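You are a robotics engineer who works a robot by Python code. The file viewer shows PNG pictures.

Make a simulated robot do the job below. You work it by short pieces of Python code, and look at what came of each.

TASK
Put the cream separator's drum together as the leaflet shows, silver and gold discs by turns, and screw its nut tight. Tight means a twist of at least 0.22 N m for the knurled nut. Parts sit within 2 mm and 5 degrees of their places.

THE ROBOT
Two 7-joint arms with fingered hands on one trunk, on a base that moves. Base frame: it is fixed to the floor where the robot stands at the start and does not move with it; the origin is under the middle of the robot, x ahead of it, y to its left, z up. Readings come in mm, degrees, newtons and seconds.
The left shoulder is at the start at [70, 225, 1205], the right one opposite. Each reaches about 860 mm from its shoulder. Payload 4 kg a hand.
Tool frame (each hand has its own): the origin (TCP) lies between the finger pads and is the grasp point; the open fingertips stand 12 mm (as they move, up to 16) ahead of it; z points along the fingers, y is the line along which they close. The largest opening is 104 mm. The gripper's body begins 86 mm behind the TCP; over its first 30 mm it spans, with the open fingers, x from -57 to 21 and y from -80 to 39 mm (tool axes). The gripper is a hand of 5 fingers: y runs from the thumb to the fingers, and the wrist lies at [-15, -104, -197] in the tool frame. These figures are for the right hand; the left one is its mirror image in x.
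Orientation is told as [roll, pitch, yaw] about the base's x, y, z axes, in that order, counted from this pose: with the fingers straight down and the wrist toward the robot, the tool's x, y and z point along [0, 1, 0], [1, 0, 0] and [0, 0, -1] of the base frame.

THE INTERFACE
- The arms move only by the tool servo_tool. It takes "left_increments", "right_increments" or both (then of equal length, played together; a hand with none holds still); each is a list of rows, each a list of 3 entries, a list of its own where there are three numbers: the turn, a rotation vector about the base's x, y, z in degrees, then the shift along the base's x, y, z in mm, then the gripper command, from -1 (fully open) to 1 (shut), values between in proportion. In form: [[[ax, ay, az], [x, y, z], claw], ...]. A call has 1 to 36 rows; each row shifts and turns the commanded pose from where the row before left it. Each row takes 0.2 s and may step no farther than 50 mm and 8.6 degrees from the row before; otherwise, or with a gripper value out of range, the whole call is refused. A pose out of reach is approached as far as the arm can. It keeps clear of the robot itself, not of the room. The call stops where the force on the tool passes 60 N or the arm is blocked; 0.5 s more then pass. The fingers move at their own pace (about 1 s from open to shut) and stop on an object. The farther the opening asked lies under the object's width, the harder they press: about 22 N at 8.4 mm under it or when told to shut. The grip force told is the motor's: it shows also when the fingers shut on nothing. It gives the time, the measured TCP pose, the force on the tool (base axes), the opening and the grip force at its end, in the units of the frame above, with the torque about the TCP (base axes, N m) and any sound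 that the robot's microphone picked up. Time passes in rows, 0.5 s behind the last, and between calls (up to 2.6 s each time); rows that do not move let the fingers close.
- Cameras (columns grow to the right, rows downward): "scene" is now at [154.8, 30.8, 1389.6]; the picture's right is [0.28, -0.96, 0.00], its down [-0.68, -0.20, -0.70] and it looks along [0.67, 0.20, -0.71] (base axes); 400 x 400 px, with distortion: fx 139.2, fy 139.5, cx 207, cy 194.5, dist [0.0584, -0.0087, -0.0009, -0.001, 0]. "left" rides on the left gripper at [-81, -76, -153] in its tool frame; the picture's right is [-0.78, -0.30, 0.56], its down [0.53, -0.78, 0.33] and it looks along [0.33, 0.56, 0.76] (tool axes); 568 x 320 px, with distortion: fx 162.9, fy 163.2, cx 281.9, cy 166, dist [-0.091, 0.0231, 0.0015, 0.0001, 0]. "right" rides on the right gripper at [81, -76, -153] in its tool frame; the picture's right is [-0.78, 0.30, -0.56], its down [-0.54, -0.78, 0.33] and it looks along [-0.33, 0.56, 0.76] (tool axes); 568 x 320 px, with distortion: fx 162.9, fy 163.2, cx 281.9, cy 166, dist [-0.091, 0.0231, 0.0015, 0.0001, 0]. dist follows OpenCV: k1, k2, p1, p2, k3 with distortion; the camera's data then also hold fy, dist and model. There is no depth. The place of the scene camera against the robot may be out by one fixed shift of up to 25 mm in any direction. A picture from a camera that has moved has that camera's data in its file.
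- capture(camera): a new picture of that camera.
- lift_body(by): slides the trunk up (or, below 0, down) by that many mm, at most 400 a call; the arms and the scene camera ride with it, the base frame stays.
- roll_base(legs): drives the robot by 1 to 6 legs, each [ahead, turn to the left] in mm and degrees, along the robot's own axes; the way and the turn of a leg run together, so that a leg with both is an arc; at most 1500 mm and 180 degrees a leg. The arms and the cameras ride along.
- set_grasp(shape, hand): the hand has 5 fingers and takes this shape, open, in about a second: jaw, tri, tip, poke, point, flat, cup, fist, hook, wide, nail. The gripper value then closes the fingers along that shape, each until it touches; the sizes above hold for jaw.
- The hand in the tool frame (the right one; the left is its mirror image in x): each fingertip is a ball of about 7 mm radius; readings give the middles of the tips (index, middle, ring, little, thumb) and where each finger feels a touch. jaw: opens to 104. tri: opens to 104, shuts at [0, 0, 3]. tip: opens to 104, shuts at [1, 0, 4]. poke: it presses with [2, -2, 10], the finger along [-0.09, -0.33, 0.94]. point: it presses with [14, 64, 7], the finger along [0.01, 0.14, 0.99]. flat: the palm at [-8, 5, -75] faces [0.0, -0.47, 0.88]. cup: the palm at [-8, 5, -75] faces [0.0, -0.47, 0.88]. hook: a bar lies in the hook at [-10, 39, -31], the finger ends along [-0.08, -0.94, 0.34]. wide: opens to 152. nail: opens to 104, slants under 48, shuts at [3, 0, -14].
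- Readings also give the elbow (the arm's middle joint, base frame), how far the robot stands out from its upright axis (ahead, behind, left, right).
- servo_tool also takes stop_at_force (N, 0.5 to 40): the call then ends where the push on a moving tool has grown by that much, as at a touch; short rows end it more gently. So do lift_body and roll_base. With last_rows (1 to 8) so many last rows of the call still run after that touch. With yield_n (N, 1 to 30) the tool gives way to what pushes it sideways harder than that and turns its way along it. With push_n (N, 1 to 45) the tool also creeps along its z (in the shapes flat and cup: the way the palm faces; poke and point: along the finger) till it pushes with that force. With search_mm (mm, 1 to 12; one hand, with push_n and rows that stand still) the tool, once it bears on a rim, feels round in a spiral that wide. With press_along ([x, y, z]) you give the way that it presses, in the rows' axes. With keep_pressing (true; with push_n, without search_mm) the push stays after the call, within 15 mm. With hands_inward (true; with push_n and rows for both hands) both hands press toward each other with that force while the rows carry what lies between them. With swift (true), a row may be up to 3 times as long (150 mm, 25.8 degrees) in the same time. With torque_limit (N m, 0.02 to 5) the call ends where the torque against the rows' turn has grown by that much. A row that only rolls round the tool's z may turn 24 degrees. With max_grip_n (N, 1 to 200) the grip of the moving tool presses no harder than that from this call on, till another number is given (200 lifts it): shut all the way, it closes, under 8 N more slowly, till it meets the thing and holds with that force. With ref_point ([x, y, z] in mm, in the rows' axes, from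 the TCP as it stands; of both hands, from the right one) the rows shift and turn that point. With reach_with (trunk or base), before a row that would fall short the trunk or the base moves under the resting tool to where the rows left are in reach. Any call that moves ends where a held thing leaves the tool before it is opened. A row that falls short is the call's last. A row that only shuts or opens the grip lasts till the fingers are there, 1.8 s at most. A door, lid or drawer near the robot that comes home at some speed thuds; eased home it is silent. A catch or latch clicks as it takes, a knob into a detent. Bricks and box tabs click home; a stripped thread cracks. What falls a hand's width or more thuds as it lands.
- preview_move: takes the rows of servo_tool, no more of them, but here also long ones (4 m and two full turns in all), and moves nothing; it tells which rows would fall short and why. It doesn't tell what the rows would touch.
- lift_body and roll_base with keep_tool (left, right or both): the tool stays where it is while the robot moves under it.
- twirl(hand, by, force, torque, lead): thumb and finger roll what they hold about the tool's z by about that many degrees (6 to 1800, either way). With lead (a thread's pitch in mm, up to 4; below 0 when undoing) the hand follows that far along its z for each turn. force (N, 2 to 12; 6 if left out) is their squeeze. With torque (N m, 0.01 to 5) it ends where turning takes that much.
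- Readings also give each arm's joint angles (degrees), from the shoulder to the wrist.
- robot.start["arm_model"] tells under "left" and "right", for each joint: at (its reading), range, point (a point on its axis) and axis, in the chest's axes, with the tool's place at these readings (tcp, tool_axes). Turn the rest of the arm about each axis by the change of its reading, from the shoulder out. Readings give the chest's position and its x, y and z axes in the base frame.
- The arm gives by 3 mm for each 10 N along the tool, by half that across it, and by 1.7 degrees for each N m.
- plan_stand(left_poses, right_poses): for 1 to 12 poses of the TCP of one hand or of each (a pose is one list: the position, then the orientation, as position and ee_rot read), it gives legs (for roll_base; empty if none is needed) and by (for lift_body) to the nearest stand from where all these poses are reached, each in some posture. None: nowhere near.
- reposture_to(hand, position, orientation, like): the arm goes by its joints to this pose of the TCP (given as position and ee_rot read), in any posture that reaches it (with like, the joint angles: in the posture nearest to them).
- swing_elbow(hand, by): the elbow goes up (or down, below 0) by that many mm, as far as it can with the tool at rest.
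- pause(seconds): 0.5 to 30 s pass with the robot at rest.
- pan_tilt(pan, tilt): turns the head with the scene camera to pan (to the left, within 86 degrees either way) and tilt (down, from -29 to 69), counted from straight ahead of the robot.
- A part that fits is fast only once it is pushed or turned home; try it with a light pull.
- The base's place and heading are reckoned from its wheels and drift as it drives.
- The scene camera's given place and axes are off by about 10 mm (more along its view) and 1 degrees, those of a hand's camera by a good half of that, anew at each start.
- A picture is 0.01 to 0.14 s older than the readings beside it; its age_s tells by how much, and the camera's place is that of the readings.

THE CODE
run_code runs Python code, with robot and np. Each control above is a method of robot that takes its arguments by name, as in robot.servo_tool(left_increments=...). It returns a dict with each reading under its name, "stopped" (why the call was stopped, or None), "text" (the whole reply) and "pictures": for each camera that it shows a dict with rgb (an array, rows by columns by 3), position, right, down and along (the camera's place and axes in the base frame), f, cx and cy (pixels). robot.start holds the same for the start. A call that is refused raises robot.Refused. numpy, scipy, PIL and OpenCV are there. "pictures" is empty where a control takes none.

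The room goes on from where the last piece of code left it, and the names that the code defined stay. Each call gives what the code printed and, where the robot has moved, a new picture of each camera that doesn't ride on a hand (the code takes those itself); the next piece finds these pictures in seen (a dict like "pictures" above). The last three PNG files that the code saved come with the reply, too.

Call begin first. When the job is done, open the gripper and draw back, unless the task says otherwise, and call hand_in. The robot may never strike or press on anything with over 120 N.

Request:
begin()

```text
The code runs in /workdir/runs/start0.
t: 0.0
left_position: [478.5, 317.0, 1185.1]
left_ee_rot: [-0.1, 0.0, 0.1]
left_wrist_force: [0.2, -0.1, 0.5]
left_torque: [0.01, -0.01, -0.01]
left_gripper_width: 103.9
left_gripper_force: 0.1
left_shape: jaw
left_fingertips: [[-7.0, 57.6, 2.4], [11.4, 58.9, 3.6], [27.0, 60.5, -1.0], [42.6, 56.7, -18.6], [0.3, -59.4, 1.6]]
left_joint angles: [66.4, 55.5, -21.3, 117.3, 67.7, -113.6, 37.8]
left_elbow: [252.2, 492.5, 1146.8]
right_position: [501.5, -82.2, 1147.5]
right_ee_rot: [-0.1, 0.0, -0.1]
right_wrist_force: [0.1, -0.5, -0.2]
right_torque: [0.04, 0.0, 0.03]
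right_gripper_width: 103.9
right_gripper_force: 0.1
right_shape: jaw
right_fingertips: [[5.9, 58.4, 2.5], [-11.0, 58.8, 4.4], [-27.0, 58.9, 0.5], [-43.0, 56.8, -19.2], [0.3, -59.0, 2.1]]
right_joint angles: [92.5, 31.6, -66.1, 115.0, -115.2, 105.1, -106.2]
right_elbow: [357.3, -381.0, 1226.9]
trunk travel left (down, up): [-700.0, 240.0]
robot x, y, heading: [0.1, -1.6, -0.3]
stands out: [578.0, 270.0, 574.0, 455.0]
chest position: [0.8, 0.1, 1204.3]
chest axes: [[1.0, 0.0, -0.0002], [0.0, 1.0, -0.0001], [0.0002, 0.0001, 1.0]]
head pan, tilt: [16.3, 45.5]
at 0 s; pictures: scene
```

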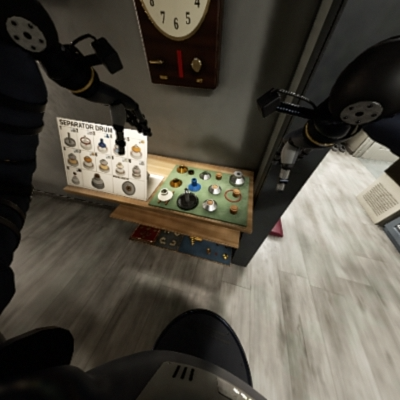

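```python
from PIL import Image
import cv2, os
print(robot.start.keys())
print(robot.start['arm_model'])
def save(p,name,scale=1,crop=None):
    im=Image.fromarray(p['rgb'])
    if crop: im=im.crop(crop)
    if scale!=1: im=im.resize((int(im.width*scale),int(im.height*scale)),Image.LANCZOS)
    im.save(name)
ps={}
for c in ['scene','left','right']:
    r=robot.capture(camera=c)
    ps[c]=r['pictures'][c]
    print({k:v for k,v in ps[c].items() if k!='rgb'})
save(ps['scene'],'s.png',5,(40,100,280,280))
save(ps['left'],'l.png',2)
save(ps['right'],'r.png',2)
```

```text
dict_keys(['stopped', 'text', 't', 'left_position', 'left_ee_rot', 'left_wrist_force', 'left_torque', 'left_gripper_width', 'left_gripper_force', 'left_shape', 'left_fingertips', 'left_joint angles', 'left_elbow', 'right_position', 'right_ee_rot', 'right_wrist_force', 'right_torque', 'right_gripper_width', 'right_gripper_force', 'right_shape', 'right_fingertips', 'right_joint angles', 'right_elbow', 'trunk travel left (down, up)', 'robot x, y, heading', 'stands out', 'chest position', 'chest axes', 'head pan, tilt', 'pictures', 'arm_model'])
{'left': {'at': [66.41, 55.55, -21.3, 117.33, 67.71, -113.64, 37.8], 'range': [[-66.0, 170.0], [-23.0, 147.0], [-147.0, 147.0], [2.0, 144.0], [-164.0, 164.0], [-115.0, 115.0], [-172.0, 172.0]], 'point': [[69.8, 154.9, 0.1], [69.8, 224.9, 0.1], [121.1, 306.5, -22.3], [253.8, 492.9, -59.9], [302.4, 450.0, 17.8], [373.4, 331.7, 177.2], [406.5, 331.7, 133.3]], 'axis': [[0.0, -1.0, -0.0001], [0.4, -0.0001, 0.9165], [-0.5185, -0.8246, 0.2262], [0.5588, -0.527, -0.6403], [-0.337, 0.5612, -0.756], [-0.4892, -0.7904, -0.3687], [-0.6018, -0.0001, 0.7987]], 'slides': [False, False, False, False, False, False, False], 'tcp': [477.9, 316.7, -20.0], 'tool_axes': [[-0.0003, 1.0, -0.0001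], [1.0, 0.0003, -0.0001], [-0.0001, -0.0001, -1.0]]}, 'right': {'at': [92.46, 31.57, -66.1, 114.97, -115.24, 105.1, -106.21], 'range': [[-66.0, 170.0], [-23.0, 147.0], [-147.0, 147.0], [2.0, 144.0], [-164.0, 164.0], [-115.0, 115.0], [-172.0, 172.0]], 'point': [[69.8, -155.1, 0.1], [69.8, -225.1, 0.1], [154.0, -276.9, 3.7], [359.9, -382.3, 20.6], [385.0, -293.2, 61.6], [397.3, -97.8, 139.7], [430.4, -97.8, 95.7]], 'axis': [[0.0, -1.0, -0.0001], [0.043, 0.0001, -0.9991], [0.8512, -0.5235, 0.0366], [-0.2512, -0.3452, 0.9043], [0.0583, 0.9271, 0.3702], [-0.7668, 0.279, -0.5781], [0.602, 0.0, -0.7985]], 'slides': [False, False, False, False, False, False, False], 'tcp': [501.8, -82.8, -57.6], 'tool_axes': [[-0.0002, 1.0, -0.0001], [1.0, 0.0002, 0.0003], [0.0003, -0.0001, -1.0]]}}
{'position': array([ 154.8,   30.8, 1389.6]), 'right': array([ 0.281 , -0.9597,  0.    ]), 'down': array([-0.6849, -0.2006, -0.7004]), 'along': array([ 0.6722,  0.1968, -0.7137]), 'f': 139.2, 'cx': 207.0, 'cy': 194.5, 'fy': 139.5, 'dist': array([ 0.0584, -0.0087, -0.0009, -0.001 ,  0.    ]), 'model': 'radial', 'age_s': 0.092}
{'position': array([ 401.7,  235.4, 1338.1]), 'right': array([-0.295 , -0.7769, -0.5562]), 'down': array([-0.7771,  0.5338, -0.3333]), 'along': array([ 0.5558,  0.334 , -0.7613]), 'f': 162.9, 'cx': 281.9, 'cy': 166.0, 'fy': 163.2, 'dist': array([-0.091 ,  0.0231,  0.0015,  0.0001,  0.    ]), 'model': 'radial', 'age_s': 0.093}
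{'position': array([ 4.271e+02, -5.000e-01,  1.299e+03]), 'right': array([ 0.2958, -0.7758,  0.5573]), 'down': array([-0.7772, -0.5347, -0.3318]), 'along': array([ 0.5555, -0.335 , -0.7611]), 'f': 162.9, 'cx': 281.9, 'cy': 166.0, 'fy': 163.2, 'dist': array([-0.091 ,  0.0231,  0.0015,  0.0001,  0.    ]), 'model': 'radial', 'age_s': 0.103}
at 0 s; pictures: s.png, l.png, r.png
```

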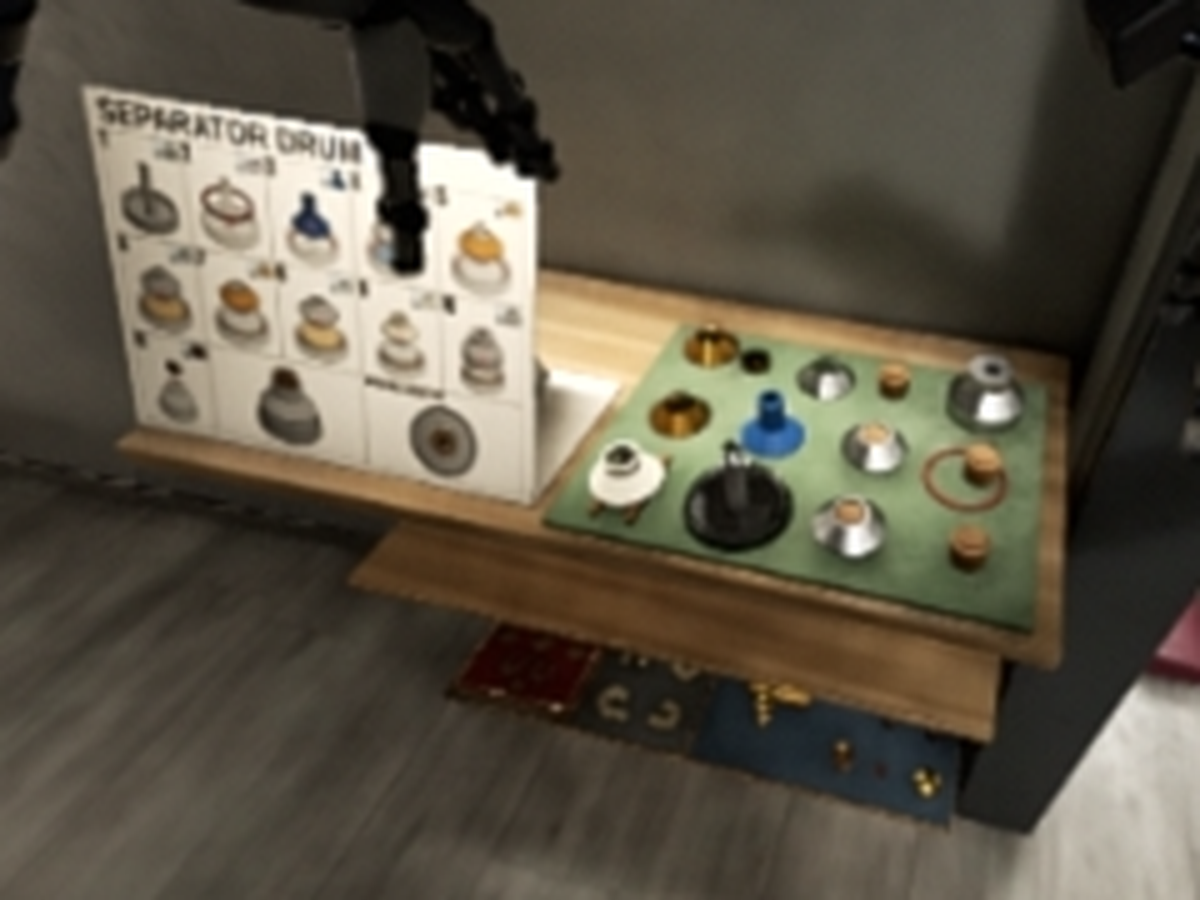

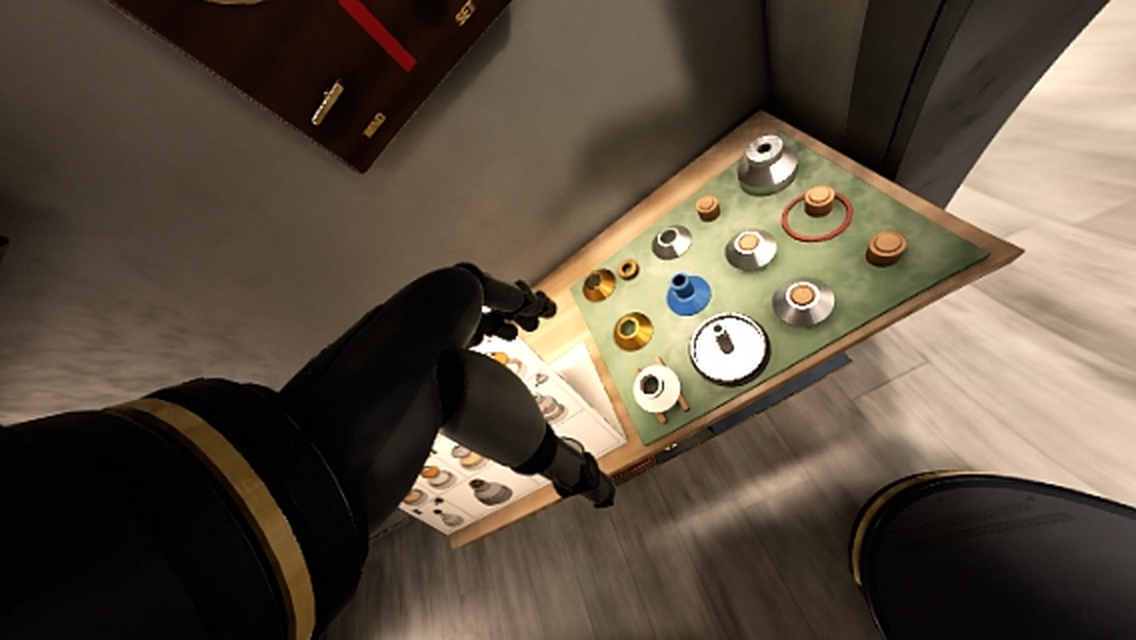

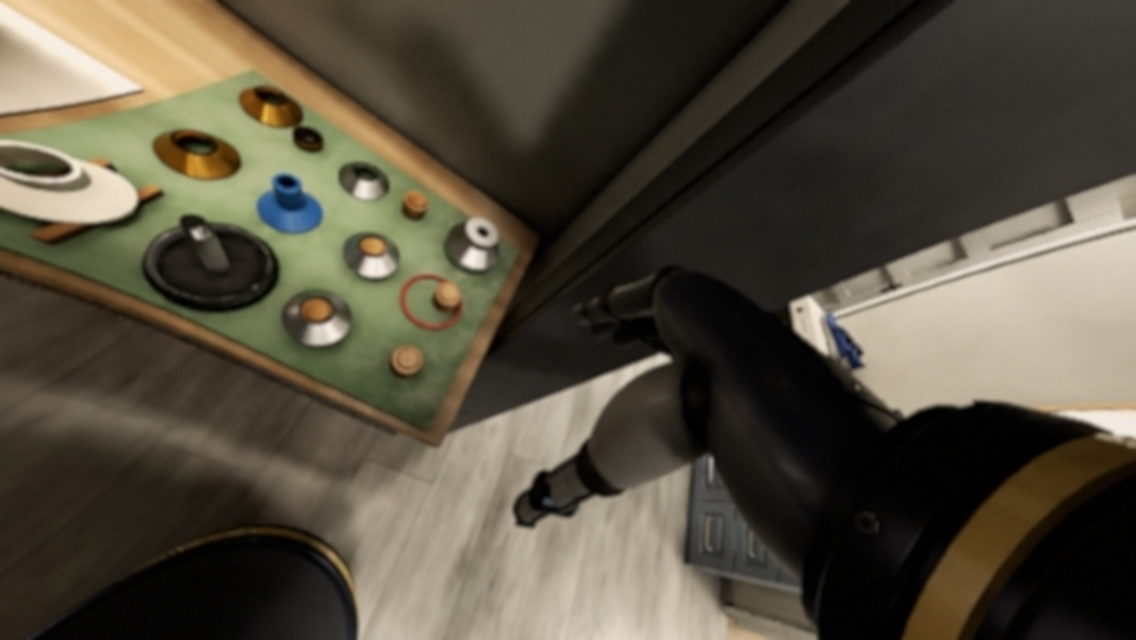

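```python
from scipy.spatial.transform import Rotation as Rot
np.set_printoptions(precision=2,suppress=True,linewidth=160)
def K(p): return np.array([[p['f'],0,p['cx']],[0,p['fy'],p['cy']],[0,0,1.]])
def Rc(p): return np.array([p['right'],p['down'],p['along']]).T
def ray(p,uv):
    n=cv2.undistortPointsIter(np.array([[uv]],float),K(p),np.array(p['dist']),None,None,(3,100,1e-9))[0,0]
    d=Rc(p)@np.array([n[0],n[1],1.]); return np.array(p['position'],float),d/np.linalg.norm(d)
def proj(p,X):
    X=np.atleast_2d(np.array(X,float)); Y=(X-p['position'])@Rc(p)
    return cv2.projectPoints(Y,np.zeros(3),np.zeros(3),K(p),np.array(p['dist']))[0][:,0]
def tri(*obs):
    A=np.zeros((3,3));b=np.zeros(3);rs=[]
    for p,uv in obs:
        o,d=ray(p,uv);M=np.eye(3)-np.outer(d,d);A+=M;b+=M@o;rs.append((o,M))
    X=np.linalg.solve(A,b)
    return X,[round(float(np.linalg.norm(M@(X-o))),1) for o,M in rs]
def onz(p,uv,z):
    o,d=ray(p,uv);return o+d*(z-o[2])/d[2]
L,R_,S=ps['left'],ps['right'],ps['scene']
def s2(u,v): return (40+(u+.5)/5-.5,100+(v+.5)/5-.5)
def h(u,v): return ((u+.5)/2-.5,(v+.5)/2-.5)
pts={'spindle top':((718,328),(192,222),(733,447)),'blue top':((679,279),(287,181),(770,397)),'hood top':((765,147),(482,229),(992,367)),
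'peg1':((888,241),(406,357),(970,542)),'peg2':((708,203),(415,201),(894,375)),'mat fr':((990,256),(432,428),(1032,630)),'mat bl':((571,289),(252,71),(683,325)),'shelf fr':((1024,249),(438,445),(1060,662)),'shelf br':((761,111),(540,236),(1068,358)),
'discA':((803,294),(316,309),(850,512)),'discB':((748,243),(372,246),(875,433)),'ringpeg':((819,194),(448,293),(983,458))}
for k,(a,b,c) in pts.items():
    print(k,tri((L,h(*a)),(R_,h(*b))),tri((L,h(*a)),(R_,h(*b)),(S,s2(*c))))
```

```text
spindle top (array([555.06, 217.26, 954.89]), [5.3, 5.3]) (array([548.73, 222.29, 972.8 ]), [5.7, 15.4, 17.7])
blue top (array([661.45, 220.52, 923.94]), [4.9, 4.9]) (array([648.52, 225.15, 947.48]), [4.7, 17.5, 19.8])
hood top (array([766.84,  16.41, 930.67]), [1.7, 1.7]) (array([744.43,  28.93, 958.48]), [1.6, 14.3, 13.0])
peg1 (array([562.82,   3.41, 899.68]), [4.3, 4.3]) (array([555.89,  14.56, 917.01]), [4.8, 12.1, 12.9])
peg2 (array([767.12, 116.26, 898.1 ]), [4.3, 4.3]) (array([745.91, 124.43, 926.28]), [2.5, 16.8, 16.8])
mat fr (array([512.07, -72.07, 846.  ]), [1.7, 1.7]) (array([504.49, -50.56, 883.09]), [1.7, 15.6, 14.2])
mat bl (array([813.43, 392.39, 870.24]), [6.1, 6.1]) (array([790.81, 388.26, 901.82]), [5.6, 21.0, 24.9])
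shelf fr (array([498.74, -87.29, 853.82]), [5.1, 5.1]) (array([494.66, -74.77, 868.16]), [6.2, 10.6, 12.1])
shelf br (array([919.85, -75.7 , 847.65]), [1.4, 1.4]) (array([875.41, -52.52, 892.74]), [4.1, 16.5, 13.3])
discA (array([558.49, 110.31, 902.75]), [4.6, 4.6]) (array([551.39, 118.81, 923.01]), [4.7, 14.7, 16.0])
discB (array([665.8 , 114.84, 897.18]), [4.2, 4.2]) (array([651.08, 122.61, 925.45]), [2.0, 16.4, 15.9])
ringpeg (array([671.87,   4.72, 892.32]), [4.2, 4.2]) (array([656.05,  18.08, 919.89]), [3.2, 14.6, 13.2])
at 0 s; pictures: none, as the robot has not moved
```

```python
for n,uv in [('BL',(135,425)),('BR',(530,502)),('shelf fl',(118,445)),('shelf fr',(1060,662)),('shelf br',(1068,358)),('mat fl',(545,522)),('stand back',(620,380))]:
    print(n,onz(S,s2(*uv),870))
print('pillar',onz(S,s2(1030,832),0),onz(S,s2(960,812),0))
for z in (1050,1100,1150): print(z,onz(S,s2(85,88),z),onz(S,s2(537,152),z))
print('clock corner',tri((L,h(363,172)),(S,(216,89))))
R0=np.array([[0,1,0],[1,0,0],[0,0,-1.]]).T
def rpy2R(rpy): return Rot.from_euler('xyz',rpy,degrees=True).as_matrix()@R0
def R2rpy(R): return Rot.from_matrix(R@R0.T).as_euler('xyz',degrees=True)
st=robot.pause(seconds=0.5)
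print(st['text'])
save(S,'s.png',3)
```

```text
BL [503.87 913.1  870.  ]
BR [521.43 456.51 870.  ]
shelf fl [475.24 900.   870.  ]
shelf fr [488.83 -62.51 870.  ]
shelf br [918.37 -44.2  870.  ]
mat fl [502.58 427.79 870.  ]
stand back [722.82 467.46 870.  ]
pillar [ 680.3  -185.93    0.  ] [677.17 -57.55   0.  ]
1050 [ 876.36 1268.12 1050.  ] [ 892.77  621.97 1050.  ]
1100 [ 770.12 1085.94 1100.  ] [ 784.12  534.93 1100.  ]
1150 [ 663.89  903.77 1150.  ] [ 675.46  447.89 1150.  ]
clock corner (array([-178.58,  -48.19, 1448.25]), [2.7, 2.7])
t: 0.5
left_position: [478.5, 317.1, 1185.0]
left_ee_rot: [-0.1, 0.0, 0.1]
left_wrist_force: [-0.3, 0.2, 0.8]
left_mean force: [0.12, -0.19, -0.26]
left_torque: [-0.01, -0.01, -0.01]
left_gripper_width: 103.9
left_gripper_force: 0.0
left_shape: jaw
left_fingertips: [[-7.0, 57.6, 2.4], [11.4, 58.9, 3.6], [27.0, 60.5, -1.0], [42.6, 56.7, -18.6], [0.3, -59.4, 1.6]]
left_joint angles: [66.4, 55.5, -21.3, 117.3, 67.7, -113.6, 37.8]
left_elbow: [252.2, 492.5, 1146.8]
right_position: [501.5, -82.2, 1147.5]
right_ee_rot: [-0.1, 0.0, -0.1]
right_wrist_force: [0.1, -0.5, 0.0]
right_mean force: [0.21, 0.07, 0.02]
right_torque: [-0.04, 0.03, -0.01]
right_gripper_width: 103.9
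right_gripper_force: 0.0
right_shape: jaw
right_fingertips: [[5.9, 58.4, 2.5], [-11.0, 58.8, 4.4], [-27.0, 58.9, 0.5], [-43.0, 56.8, -19.2], [0.3, -59.0, 2.1]]
right_joint angles: [92.5, 31.6, -66.1, 115.0, -115.3, 105.1, -106.2]
right_elbow: [357.3, -381.0, 1226.9]
trunk travel left (down, up): [-700.0, 240.0]
robot x, y, heading: [0.1, -1.6, -0.3]
stands out: [578.0, 270.0, 574.0, 455.0]
chest position: [0.8, 0.1, 1204.3]
chest axes: [[1.0, 0.0, -0.0002], [0.0, 1.0, -0.0001], [0.0002, 0.0001, 1.0]]
head pan, tilt: [16.3, 45.5]
at 1 s; pictures: scene, s.png
```

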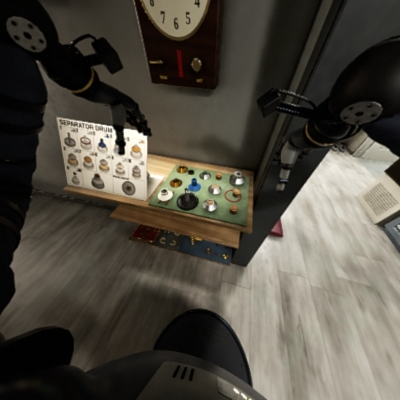

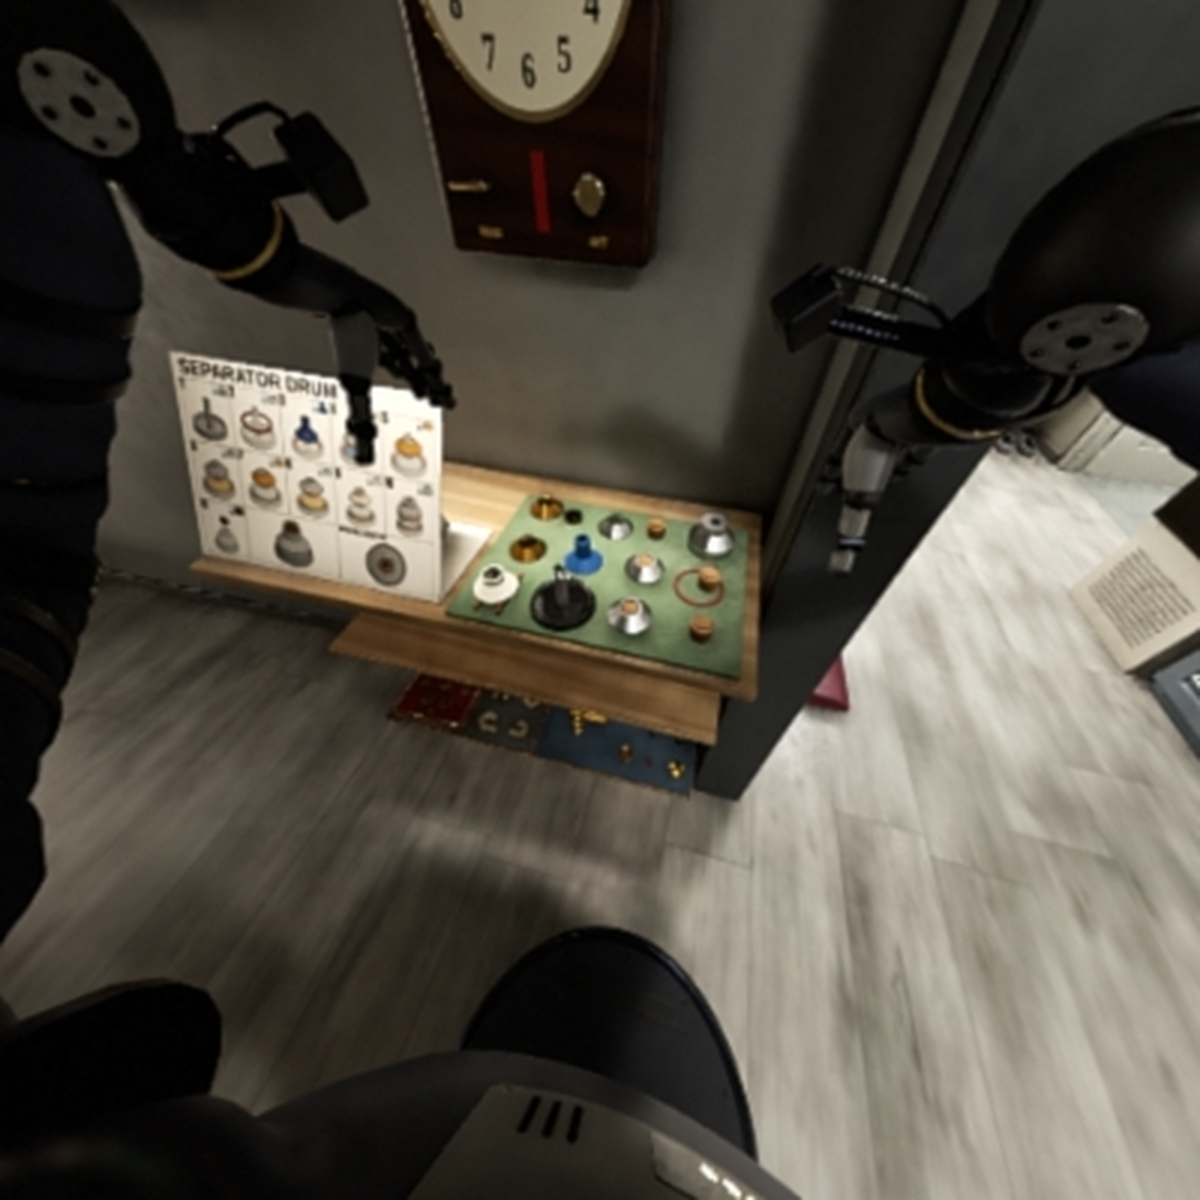

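```python
st=robot.pause(seconds=0.5)
GR={'left':-1,'right':-1}
def pose(hand): return np.array(st[hand+'_position'],float),rpy2R(st[hand+'_ee_rot'])
def mkrows(p0,Ra,p1,Rb,g,step=40,astep=7.5,nmin=1):
    rv=Rot.from_matrix(Rb@Ra.T).as_rotvec(degrees=True); d=np.array(p1,float)-p0
    n=max(nmin,int(np.ceil(max(np.linalg.norm(d)/step,np.linalg.norm(rv)/astep))))
    return [[list(map(float,rv/n)),list(map(float,d/n)),float(g)] for _ in range(n)]
def brief(hand):
    s=st
    print('t%.0f'%s['t'],hand,'pos',s[hand+'_position'],'rot',s[hand+'_ee_rot'],'F',s.get(hand+'_mean force',s[hand+'_wrist_force']),'T',s[hand+'_torque'],'w',s[hand+'_gripper_width'],'g',s[hand+'_gripper_force'],'stop',s['stopped'],{k:v for k,v in s.items() if ('sound' in k or 'touch' in k or 'heard' in k)})
def servo(hand,rows,quiet=False,**kw):
    global st
    for i in range(0,len(rows),36):
        st=robot.servo_tool(**{hand+'_increments':rows[i:i+36]},**kw)
        if st['stopped']: break
    GR[hand]=rows[-1][2]
    if not quiet or st['stopped']: brief(hand)
    return st
def toR(r): 
    r=np.array(r,float); return r if r.shape==(3,3) else rpy2R(r)
def goto(hand,pos=None,rot=None,g=None,step=40,astep=7.5,quiet=False,**kw):
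    p0,Ra=pose(hand)
    return servo(hand,mkrows(p0,Ra,p0 if pos is None else pos,Ra if rot is None else toR(rot),GR[hand] if g is None else g,step,astep),quiet,**kw)
def prev(hand,*wps):
    p0,Ra=pose(hand);rows=[]
    for pos,rot in wps:
        Rb=toR(rot);rows+=mkrows(p0,Ra,pos,Rb,GR[hand],100,20);p0,Ra=np.array(pos,float),Rb
    r=robot.preview_move(**{hand+'_increments':rows}); print(r['text']); return r
PIC={}
def cap(name,cam='left',scale=2,show=True):
    global st
    r=robot.capture(camera=cam);p=r['pictures'][cam]
    if cam!='scene':
        p['tcp'],p['Rt']=pose(cam)
    p['cam']=cam
    PIC[name]=p
    if show: save(p,name+'.png',scale)
    return p
prev('left',([400,500,1185],[0,-10,0]),([430,760,1090],[0,-25,0]))
```

```text
every row is in reach
left fingertips at the last pose, as now bent (base frame): [[484.0, 754.0, 1111.0], [485.0, 771.0, 1111.0], [484.0, 788.0, 1115.0], [473.0, 803.0, 1131.0], [377.0, 760.0, 1063.0]]
at 1 s; pictures: scene
```

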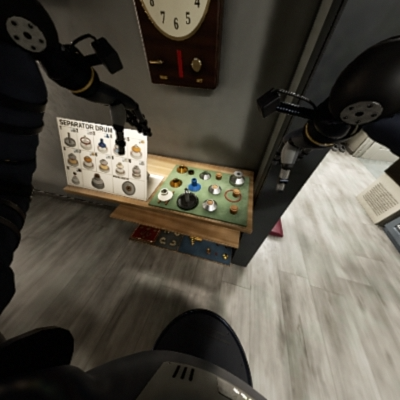

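```python
goto('left',[400,500,1185],[0,-10,0],g=0.8)
cap('a1',show=False)
goto('left',[430,760,1090],[0,-25,0])
cap('a2',scale=3)
print(st['left_joint angles'],st['left_elbow'])
save(PIC['a1'],'a1.png',2)
```

```text
t3 left pos [399.5, 498.7, 1183.1] rot [0.1, -9.7, -0.1] F [-0.1, -0.3, 0.5] T [0.03, 0.0, -0.01] w 14.6 g 6.9 stop None {}
t5 left pos [430.2, 758.9, 1090.4] rot [0.1, -25.5, 0.0] F [0.0, -0.3, 0.9] T [0.05, 0.0, -0.02] w 9.6 g 0.1 stop None {}
[83.1, 99.7, -81.4, 57.9, 140.5, -49.8, -60.4] [35.9, 552.0, 1210.6]
at 5 s; pictures: scene, a2.png, a1.png
```

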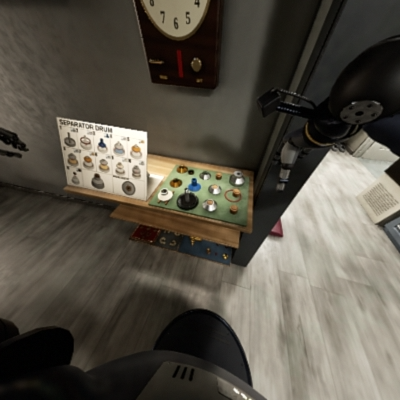

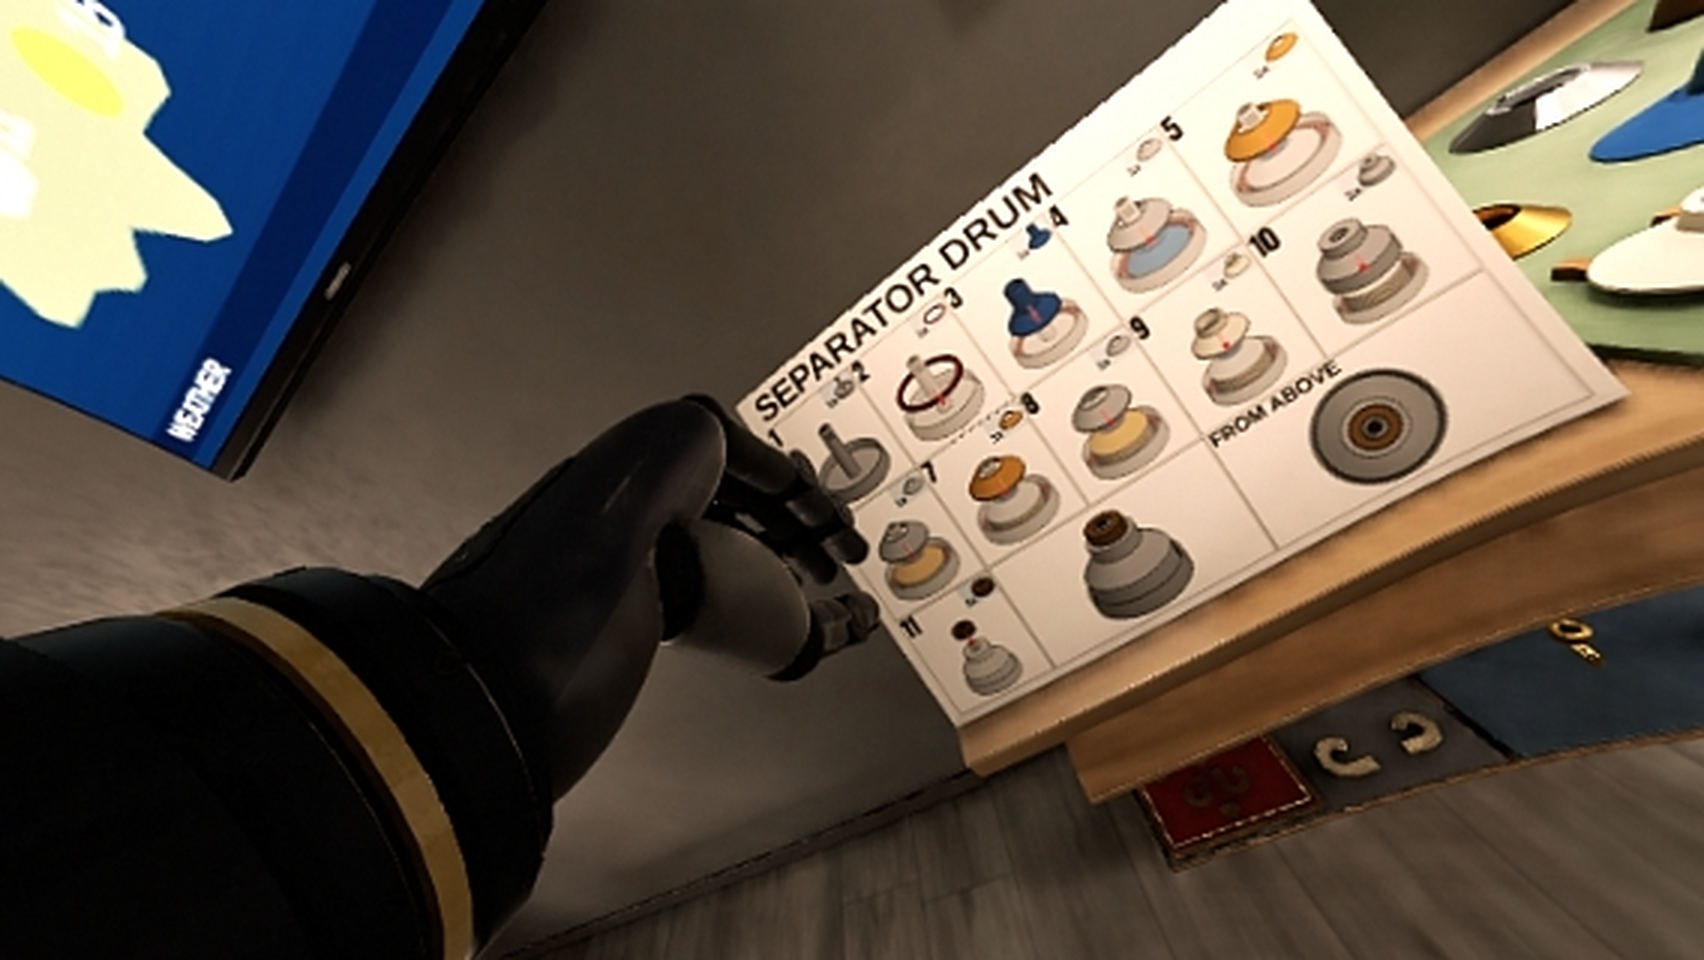

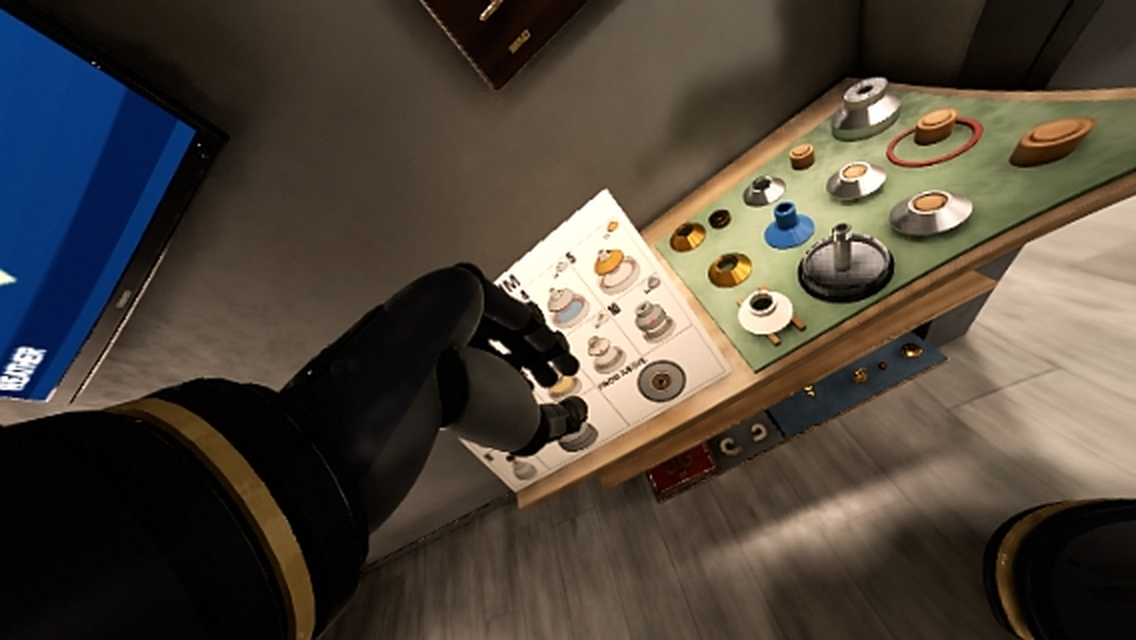

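```python
def u3(u,v,s=3): return ((u+.5)/s-.5,(v+.5)/s-.5)
a1,a2=PIC['a1'],PIC['a2']
BR=tri((a1,h(733,373)),(a2,u3(1630,395)));BL=tri((a1,h(515,492)),(a2,u3(957,728)))
N5=tri((a1,h(570,258)),(a2,u3(1172,130)))
print(BR,BL,N5)
n=np.cross(BL[0]-BR[0],N5[0]-BR[0]);n/=np.linalg.norm(n);print(n, (pose('left')[0]-BR[0])@n)
```

```text
(array([512.34, 410.74, 865.81]), [0.5, 0.5]) (array([504.57, 832.45, 860.57]), [0.9, 0.9]) (array([ 642.27,  496.04, 1090.61]), [0.0, 0.0])
[ 0.86  0.01 -0.5 ] -180.6165456536713
at 5 s; pictures: none, as the robot has not moved
```

```python
def rect(p,O,ex,ey,W,H,s=3):
    xs,ys=np.meshgrid(np.arange(int(W*s))/s,np.arange(int(H*s))/s)
    X=np.array(O)+xs[...,None]*np.array(ex)+ys[...,None]*np.array(ey)
    Y=(X-p['position'])@Rc(p); z=np.maximum(Y[...,2],1e-3); x=Y[...,0]/z;y=Y[...,1]/z
    k1,k2,p1,p2,k3=p['dist'];r2=x*x+y*y;f=1+k1*r2+k2*r2*r2
    u=(x*f+2*p1*x*y+p2*(r2+2*x*x))*p['f']+p['cx'];v=(y*f+p1*(r2+2*y*y)+2*p2*x*y)*p['fy']+p['cy']
    u[r2>8]=-10
    return cv2.remap(p['rgb'],u.astype(np.float32),v.astype(np.float32),cv2.INTER_CUBIC)
ex=(BR[0]-BL[0]);ex/=np.linalg.norm(ex);ey=np.cross(n,ex)
if ey[2]>0: ey=-ey
O=BL[0]-ey*320-ex*10
goto('left',[520,830,1020],[0,-25,0]);cap('a3',show=False)
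Image.fromarray(rect(PIC['a3'],O,ex,ey,440,330,3.5)).save('r1.png')
goto('left',[520,660,1020],[0,-25,0]);cap('a4',show=False)
Image.fromarray(rect(PIC['a4'],O,ex,ey,440,330,3.5)).save('r2.png')
```

```text
t6 left pos [486.2, 804.9, 1046.8] rot [0.0, -25.3, 0.0] F [0.3, -0.1, -0.2] T [-0.01, 0.01, 0.0] w 9.6 g 0.1 stop None {}
t8 left pos [518.0, 659.4, 1020.7] rot [-0.1, -24.9, 0.1] F [-0.1, 0.4, 0.6] T [0.03, 0.01, 0.03] w 9.6 g 0.1 stop None {}
at 8 s; pictures: scene, r1.png, r2.png
```

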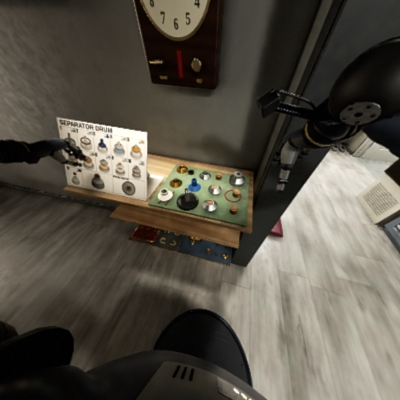

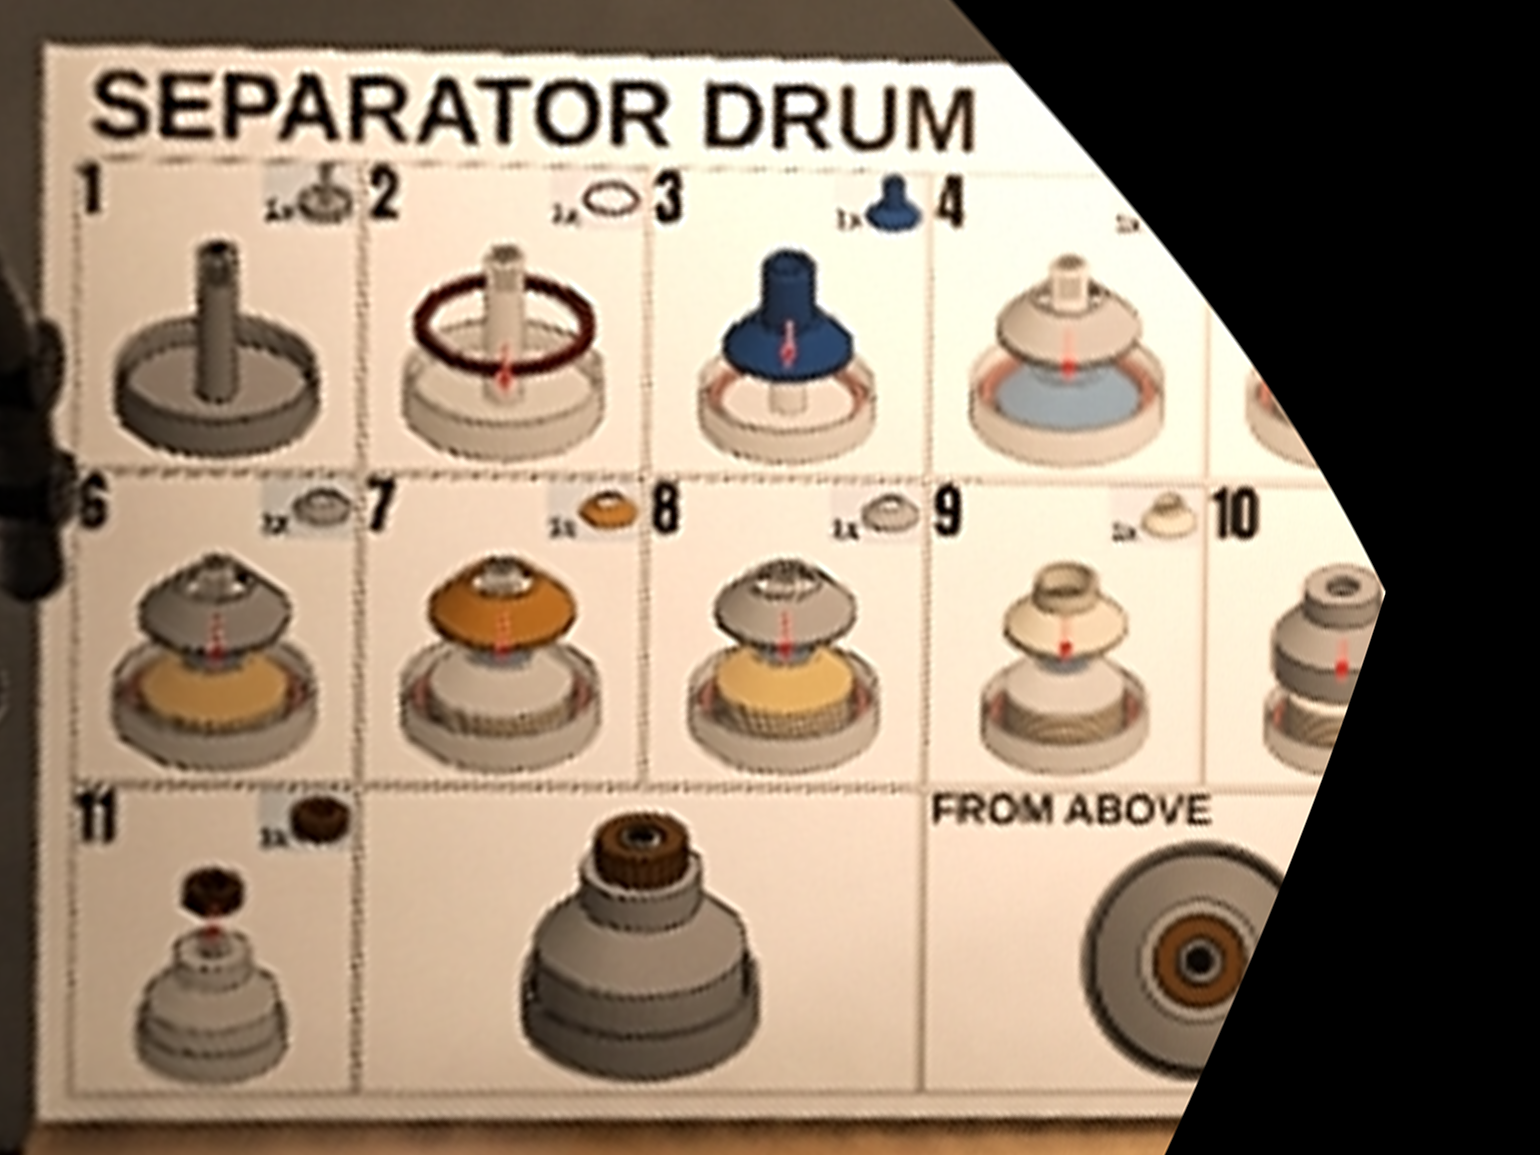

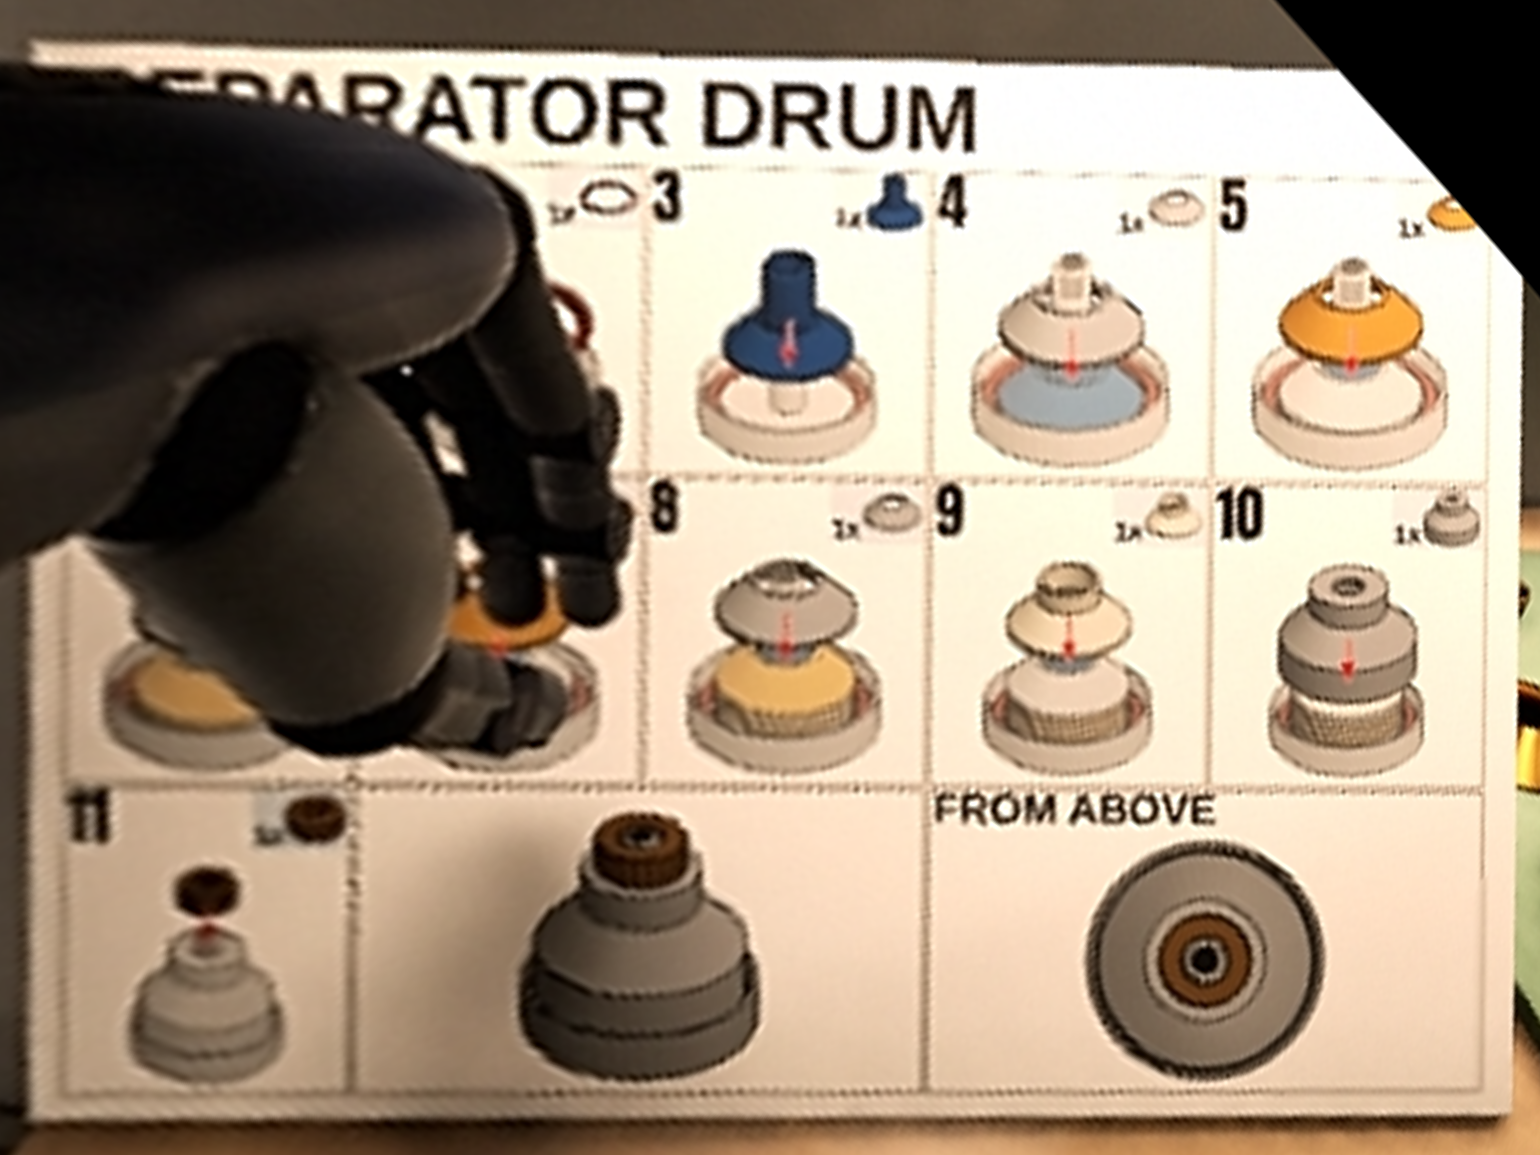

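```python
goto('left',[430,620,1090],[0,-20,0])
goto('left',[430,380,1120],[0,0,0])
goto('right',[380,-200,1150],[0,0,0])
P=[[555,217,900],[555,217,1020],[660,20,875],[765,16,910],[765,330,875],[560,340,890],[660,330,875],[765,200,875],[765,16,1000]]
for yaw in (0,-30,-60,-90):
    r=robot.plan_stand(left_poses=[p+[0,0,yaw] for p in P]);print(yaw,r['text'])
for z in (0,200,300): print(onz(S,u3(590,928),z))
```

```text
t9 left pos [429.9, 618.4, 1090.1] rot [0.5, -20.0, -0.2] F [-1.0, -0.2, 0.9] T [0.01, -0.02, 0.0] w 9.6 g 0.1 stop None {}
t11 left pos [431.9, 382.4, 1119.4] rot [-0.4, 0.3, 0.4] F [0.5, -1.0, -0.4] T [-0.04, -0.02, 0.0] w 9.6 g 0.1 stop None {}
t13 right pos [380.1, -201.5, 1150.7] rot [-0.1, -0.1, -0.1] F [-0.2, -0.4, 0.4] T [-0.04, 0.02, 0.04] w 103.9 g 0.1 stop None {}
0 legs: [[0.0, -26.6], [167.7, 0.0], [0.0, 26.6]]
by: 0.0
-30 legs: [[150.0, 0.0]]
by: 0.0
-60 legs: [[225.0, 0.0]]
by: 0.0
-90 legs: [[0.0, 18.4], [237.2, 0.0], [0.0, -18.4]]
by: 0.0
[271.41 148.72   0.  ]
[254.62 131.75 200.  ]
[246.23 123.26 300.  ]
at 13 s; pictures: scene
```

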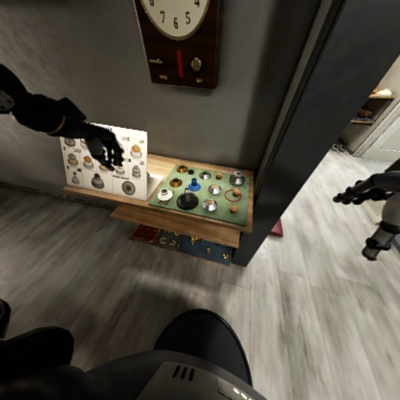

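```python
print(tri((a1,h(603,487)),(a2,u3(1093,803))),tri((a1,h(657,502)),(a2,u3(1175,868))))
print(tri((a1,h(495,90)),(L,h(363,172))))
cap('b0')
print(st['stands out'],st['chest position'])
for by in (0,-100,-200):
    pass
r=robot.plan_stand(left_poses=[p+[0,0,-30] for p in P[:2]]);print(r['text'])
```

```text
(array([558.01, 834.77, 514.68]), [6.4, 6.4]) (array([550.69, 825.68, 189.74]), [3.1, 3.1])
(array([ 845.56,  452.28, 1252.08]), [0.3, 0.3])
[485.0, 270.0, 624.0, 576.0] [0.1, 1.1, 1203.4]
legs: []
by: 0.0
at 13 s; pictures: scene, b0.png
```

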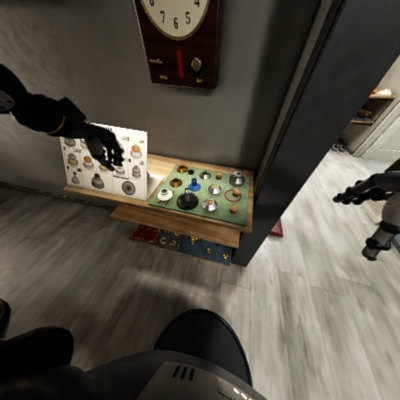

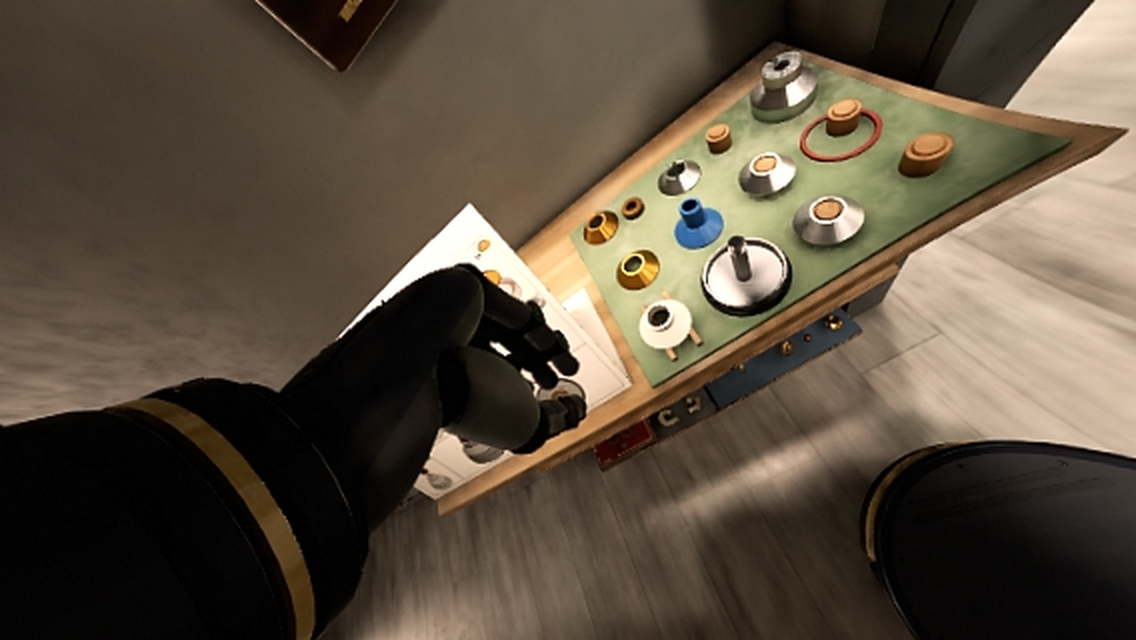

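```python
goto('left',[430,250,1100],[0,0,0])
goto('right',[330,-230,1100],[0,0,0])
st=robot.roll_base(legs=[[150,0]]);print(st['text'])
cap('b1',scale=3)
```

```text
t14 left pos [429.2, 250.1, 1101.8] rot [0.1, -0.3, 0.0] F [0.0, -0.9, 0.6] T [-0.04, -0.02, -0.02] w 9.6 g 0.1 stop None {}
t15 right pos [371.4, -208.5, 1139.4] rot [-0.1, 0.0, -0.1] F [-0.3, 0.6, 0.3] T [0.01, 0.0, 0.03] w 103.9 g 0.1 stop None {}
t: 16.2
left_position: [576.0, 250.0, 1103.8]
left_ee_rot: [0.1, -0.3, 0.0]
left_wrist_force: [0.1, -0.5, -0.1]
left_torque: [0.02, -0.03, 0.01]
left_gripper_width: 9.6
left_gripper_force: 0.1
left_shape: jaw
left_fingertips: [[-6.6, 11.8, 3.8], [11.3, 11.4, 3.8], [26.9, 12.4, 0.0], [43.3, 15.3, -11.7], [0.5, -13.1, 3.4]]
left_joint angles: [59.3, 61.2, -32.1, 136.9, 66.4, -104.4, 57.1]
left_elbow: [368.6, 508.1, 1133.7]
right_position: [517.9, -208.3, 1140.9]
right_ee_rot: [-0.1, -0.1, 0.0]
right_wrist_force: [-0.6, 0.3, 0.2]
right_torque: [0.02, -0.02, 0.01]
right_gripper_width: 103.9
right_gripper_force: 0.0
right_shape: jaw
right_fingertips: [[5.9, 58.4, 2.5], [-11.0, 58.8, 4.4], [-27.0, 58.9, 0.5], [-43.0, 56.8, -19.2], [0.3, -59.0, 2.1]]
right_joint angles: [96.6, 64.0, -60.7, 144.1, -96.4, 101.2, -103.9]
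right_elbow: [379.2, -515.7, 1234.4]
trunk travel left (down, up): [-702.0, 238.0]
robot x, y, heading: [151.7, -2.4, 0.2]
stands out: [478.0, 270.0, 586.0, 583.0]
chest position: [147.8, -0.2, 1205.9]
chest axes: [[1.0, 0.0012, 0.003], [-0.0012, 1.0, 0.0], [-0.003, 0.0, 1.0]]
head pan, tilt: [16.3, 45.5]
at 16 s; pictures: scene, b1.png
```

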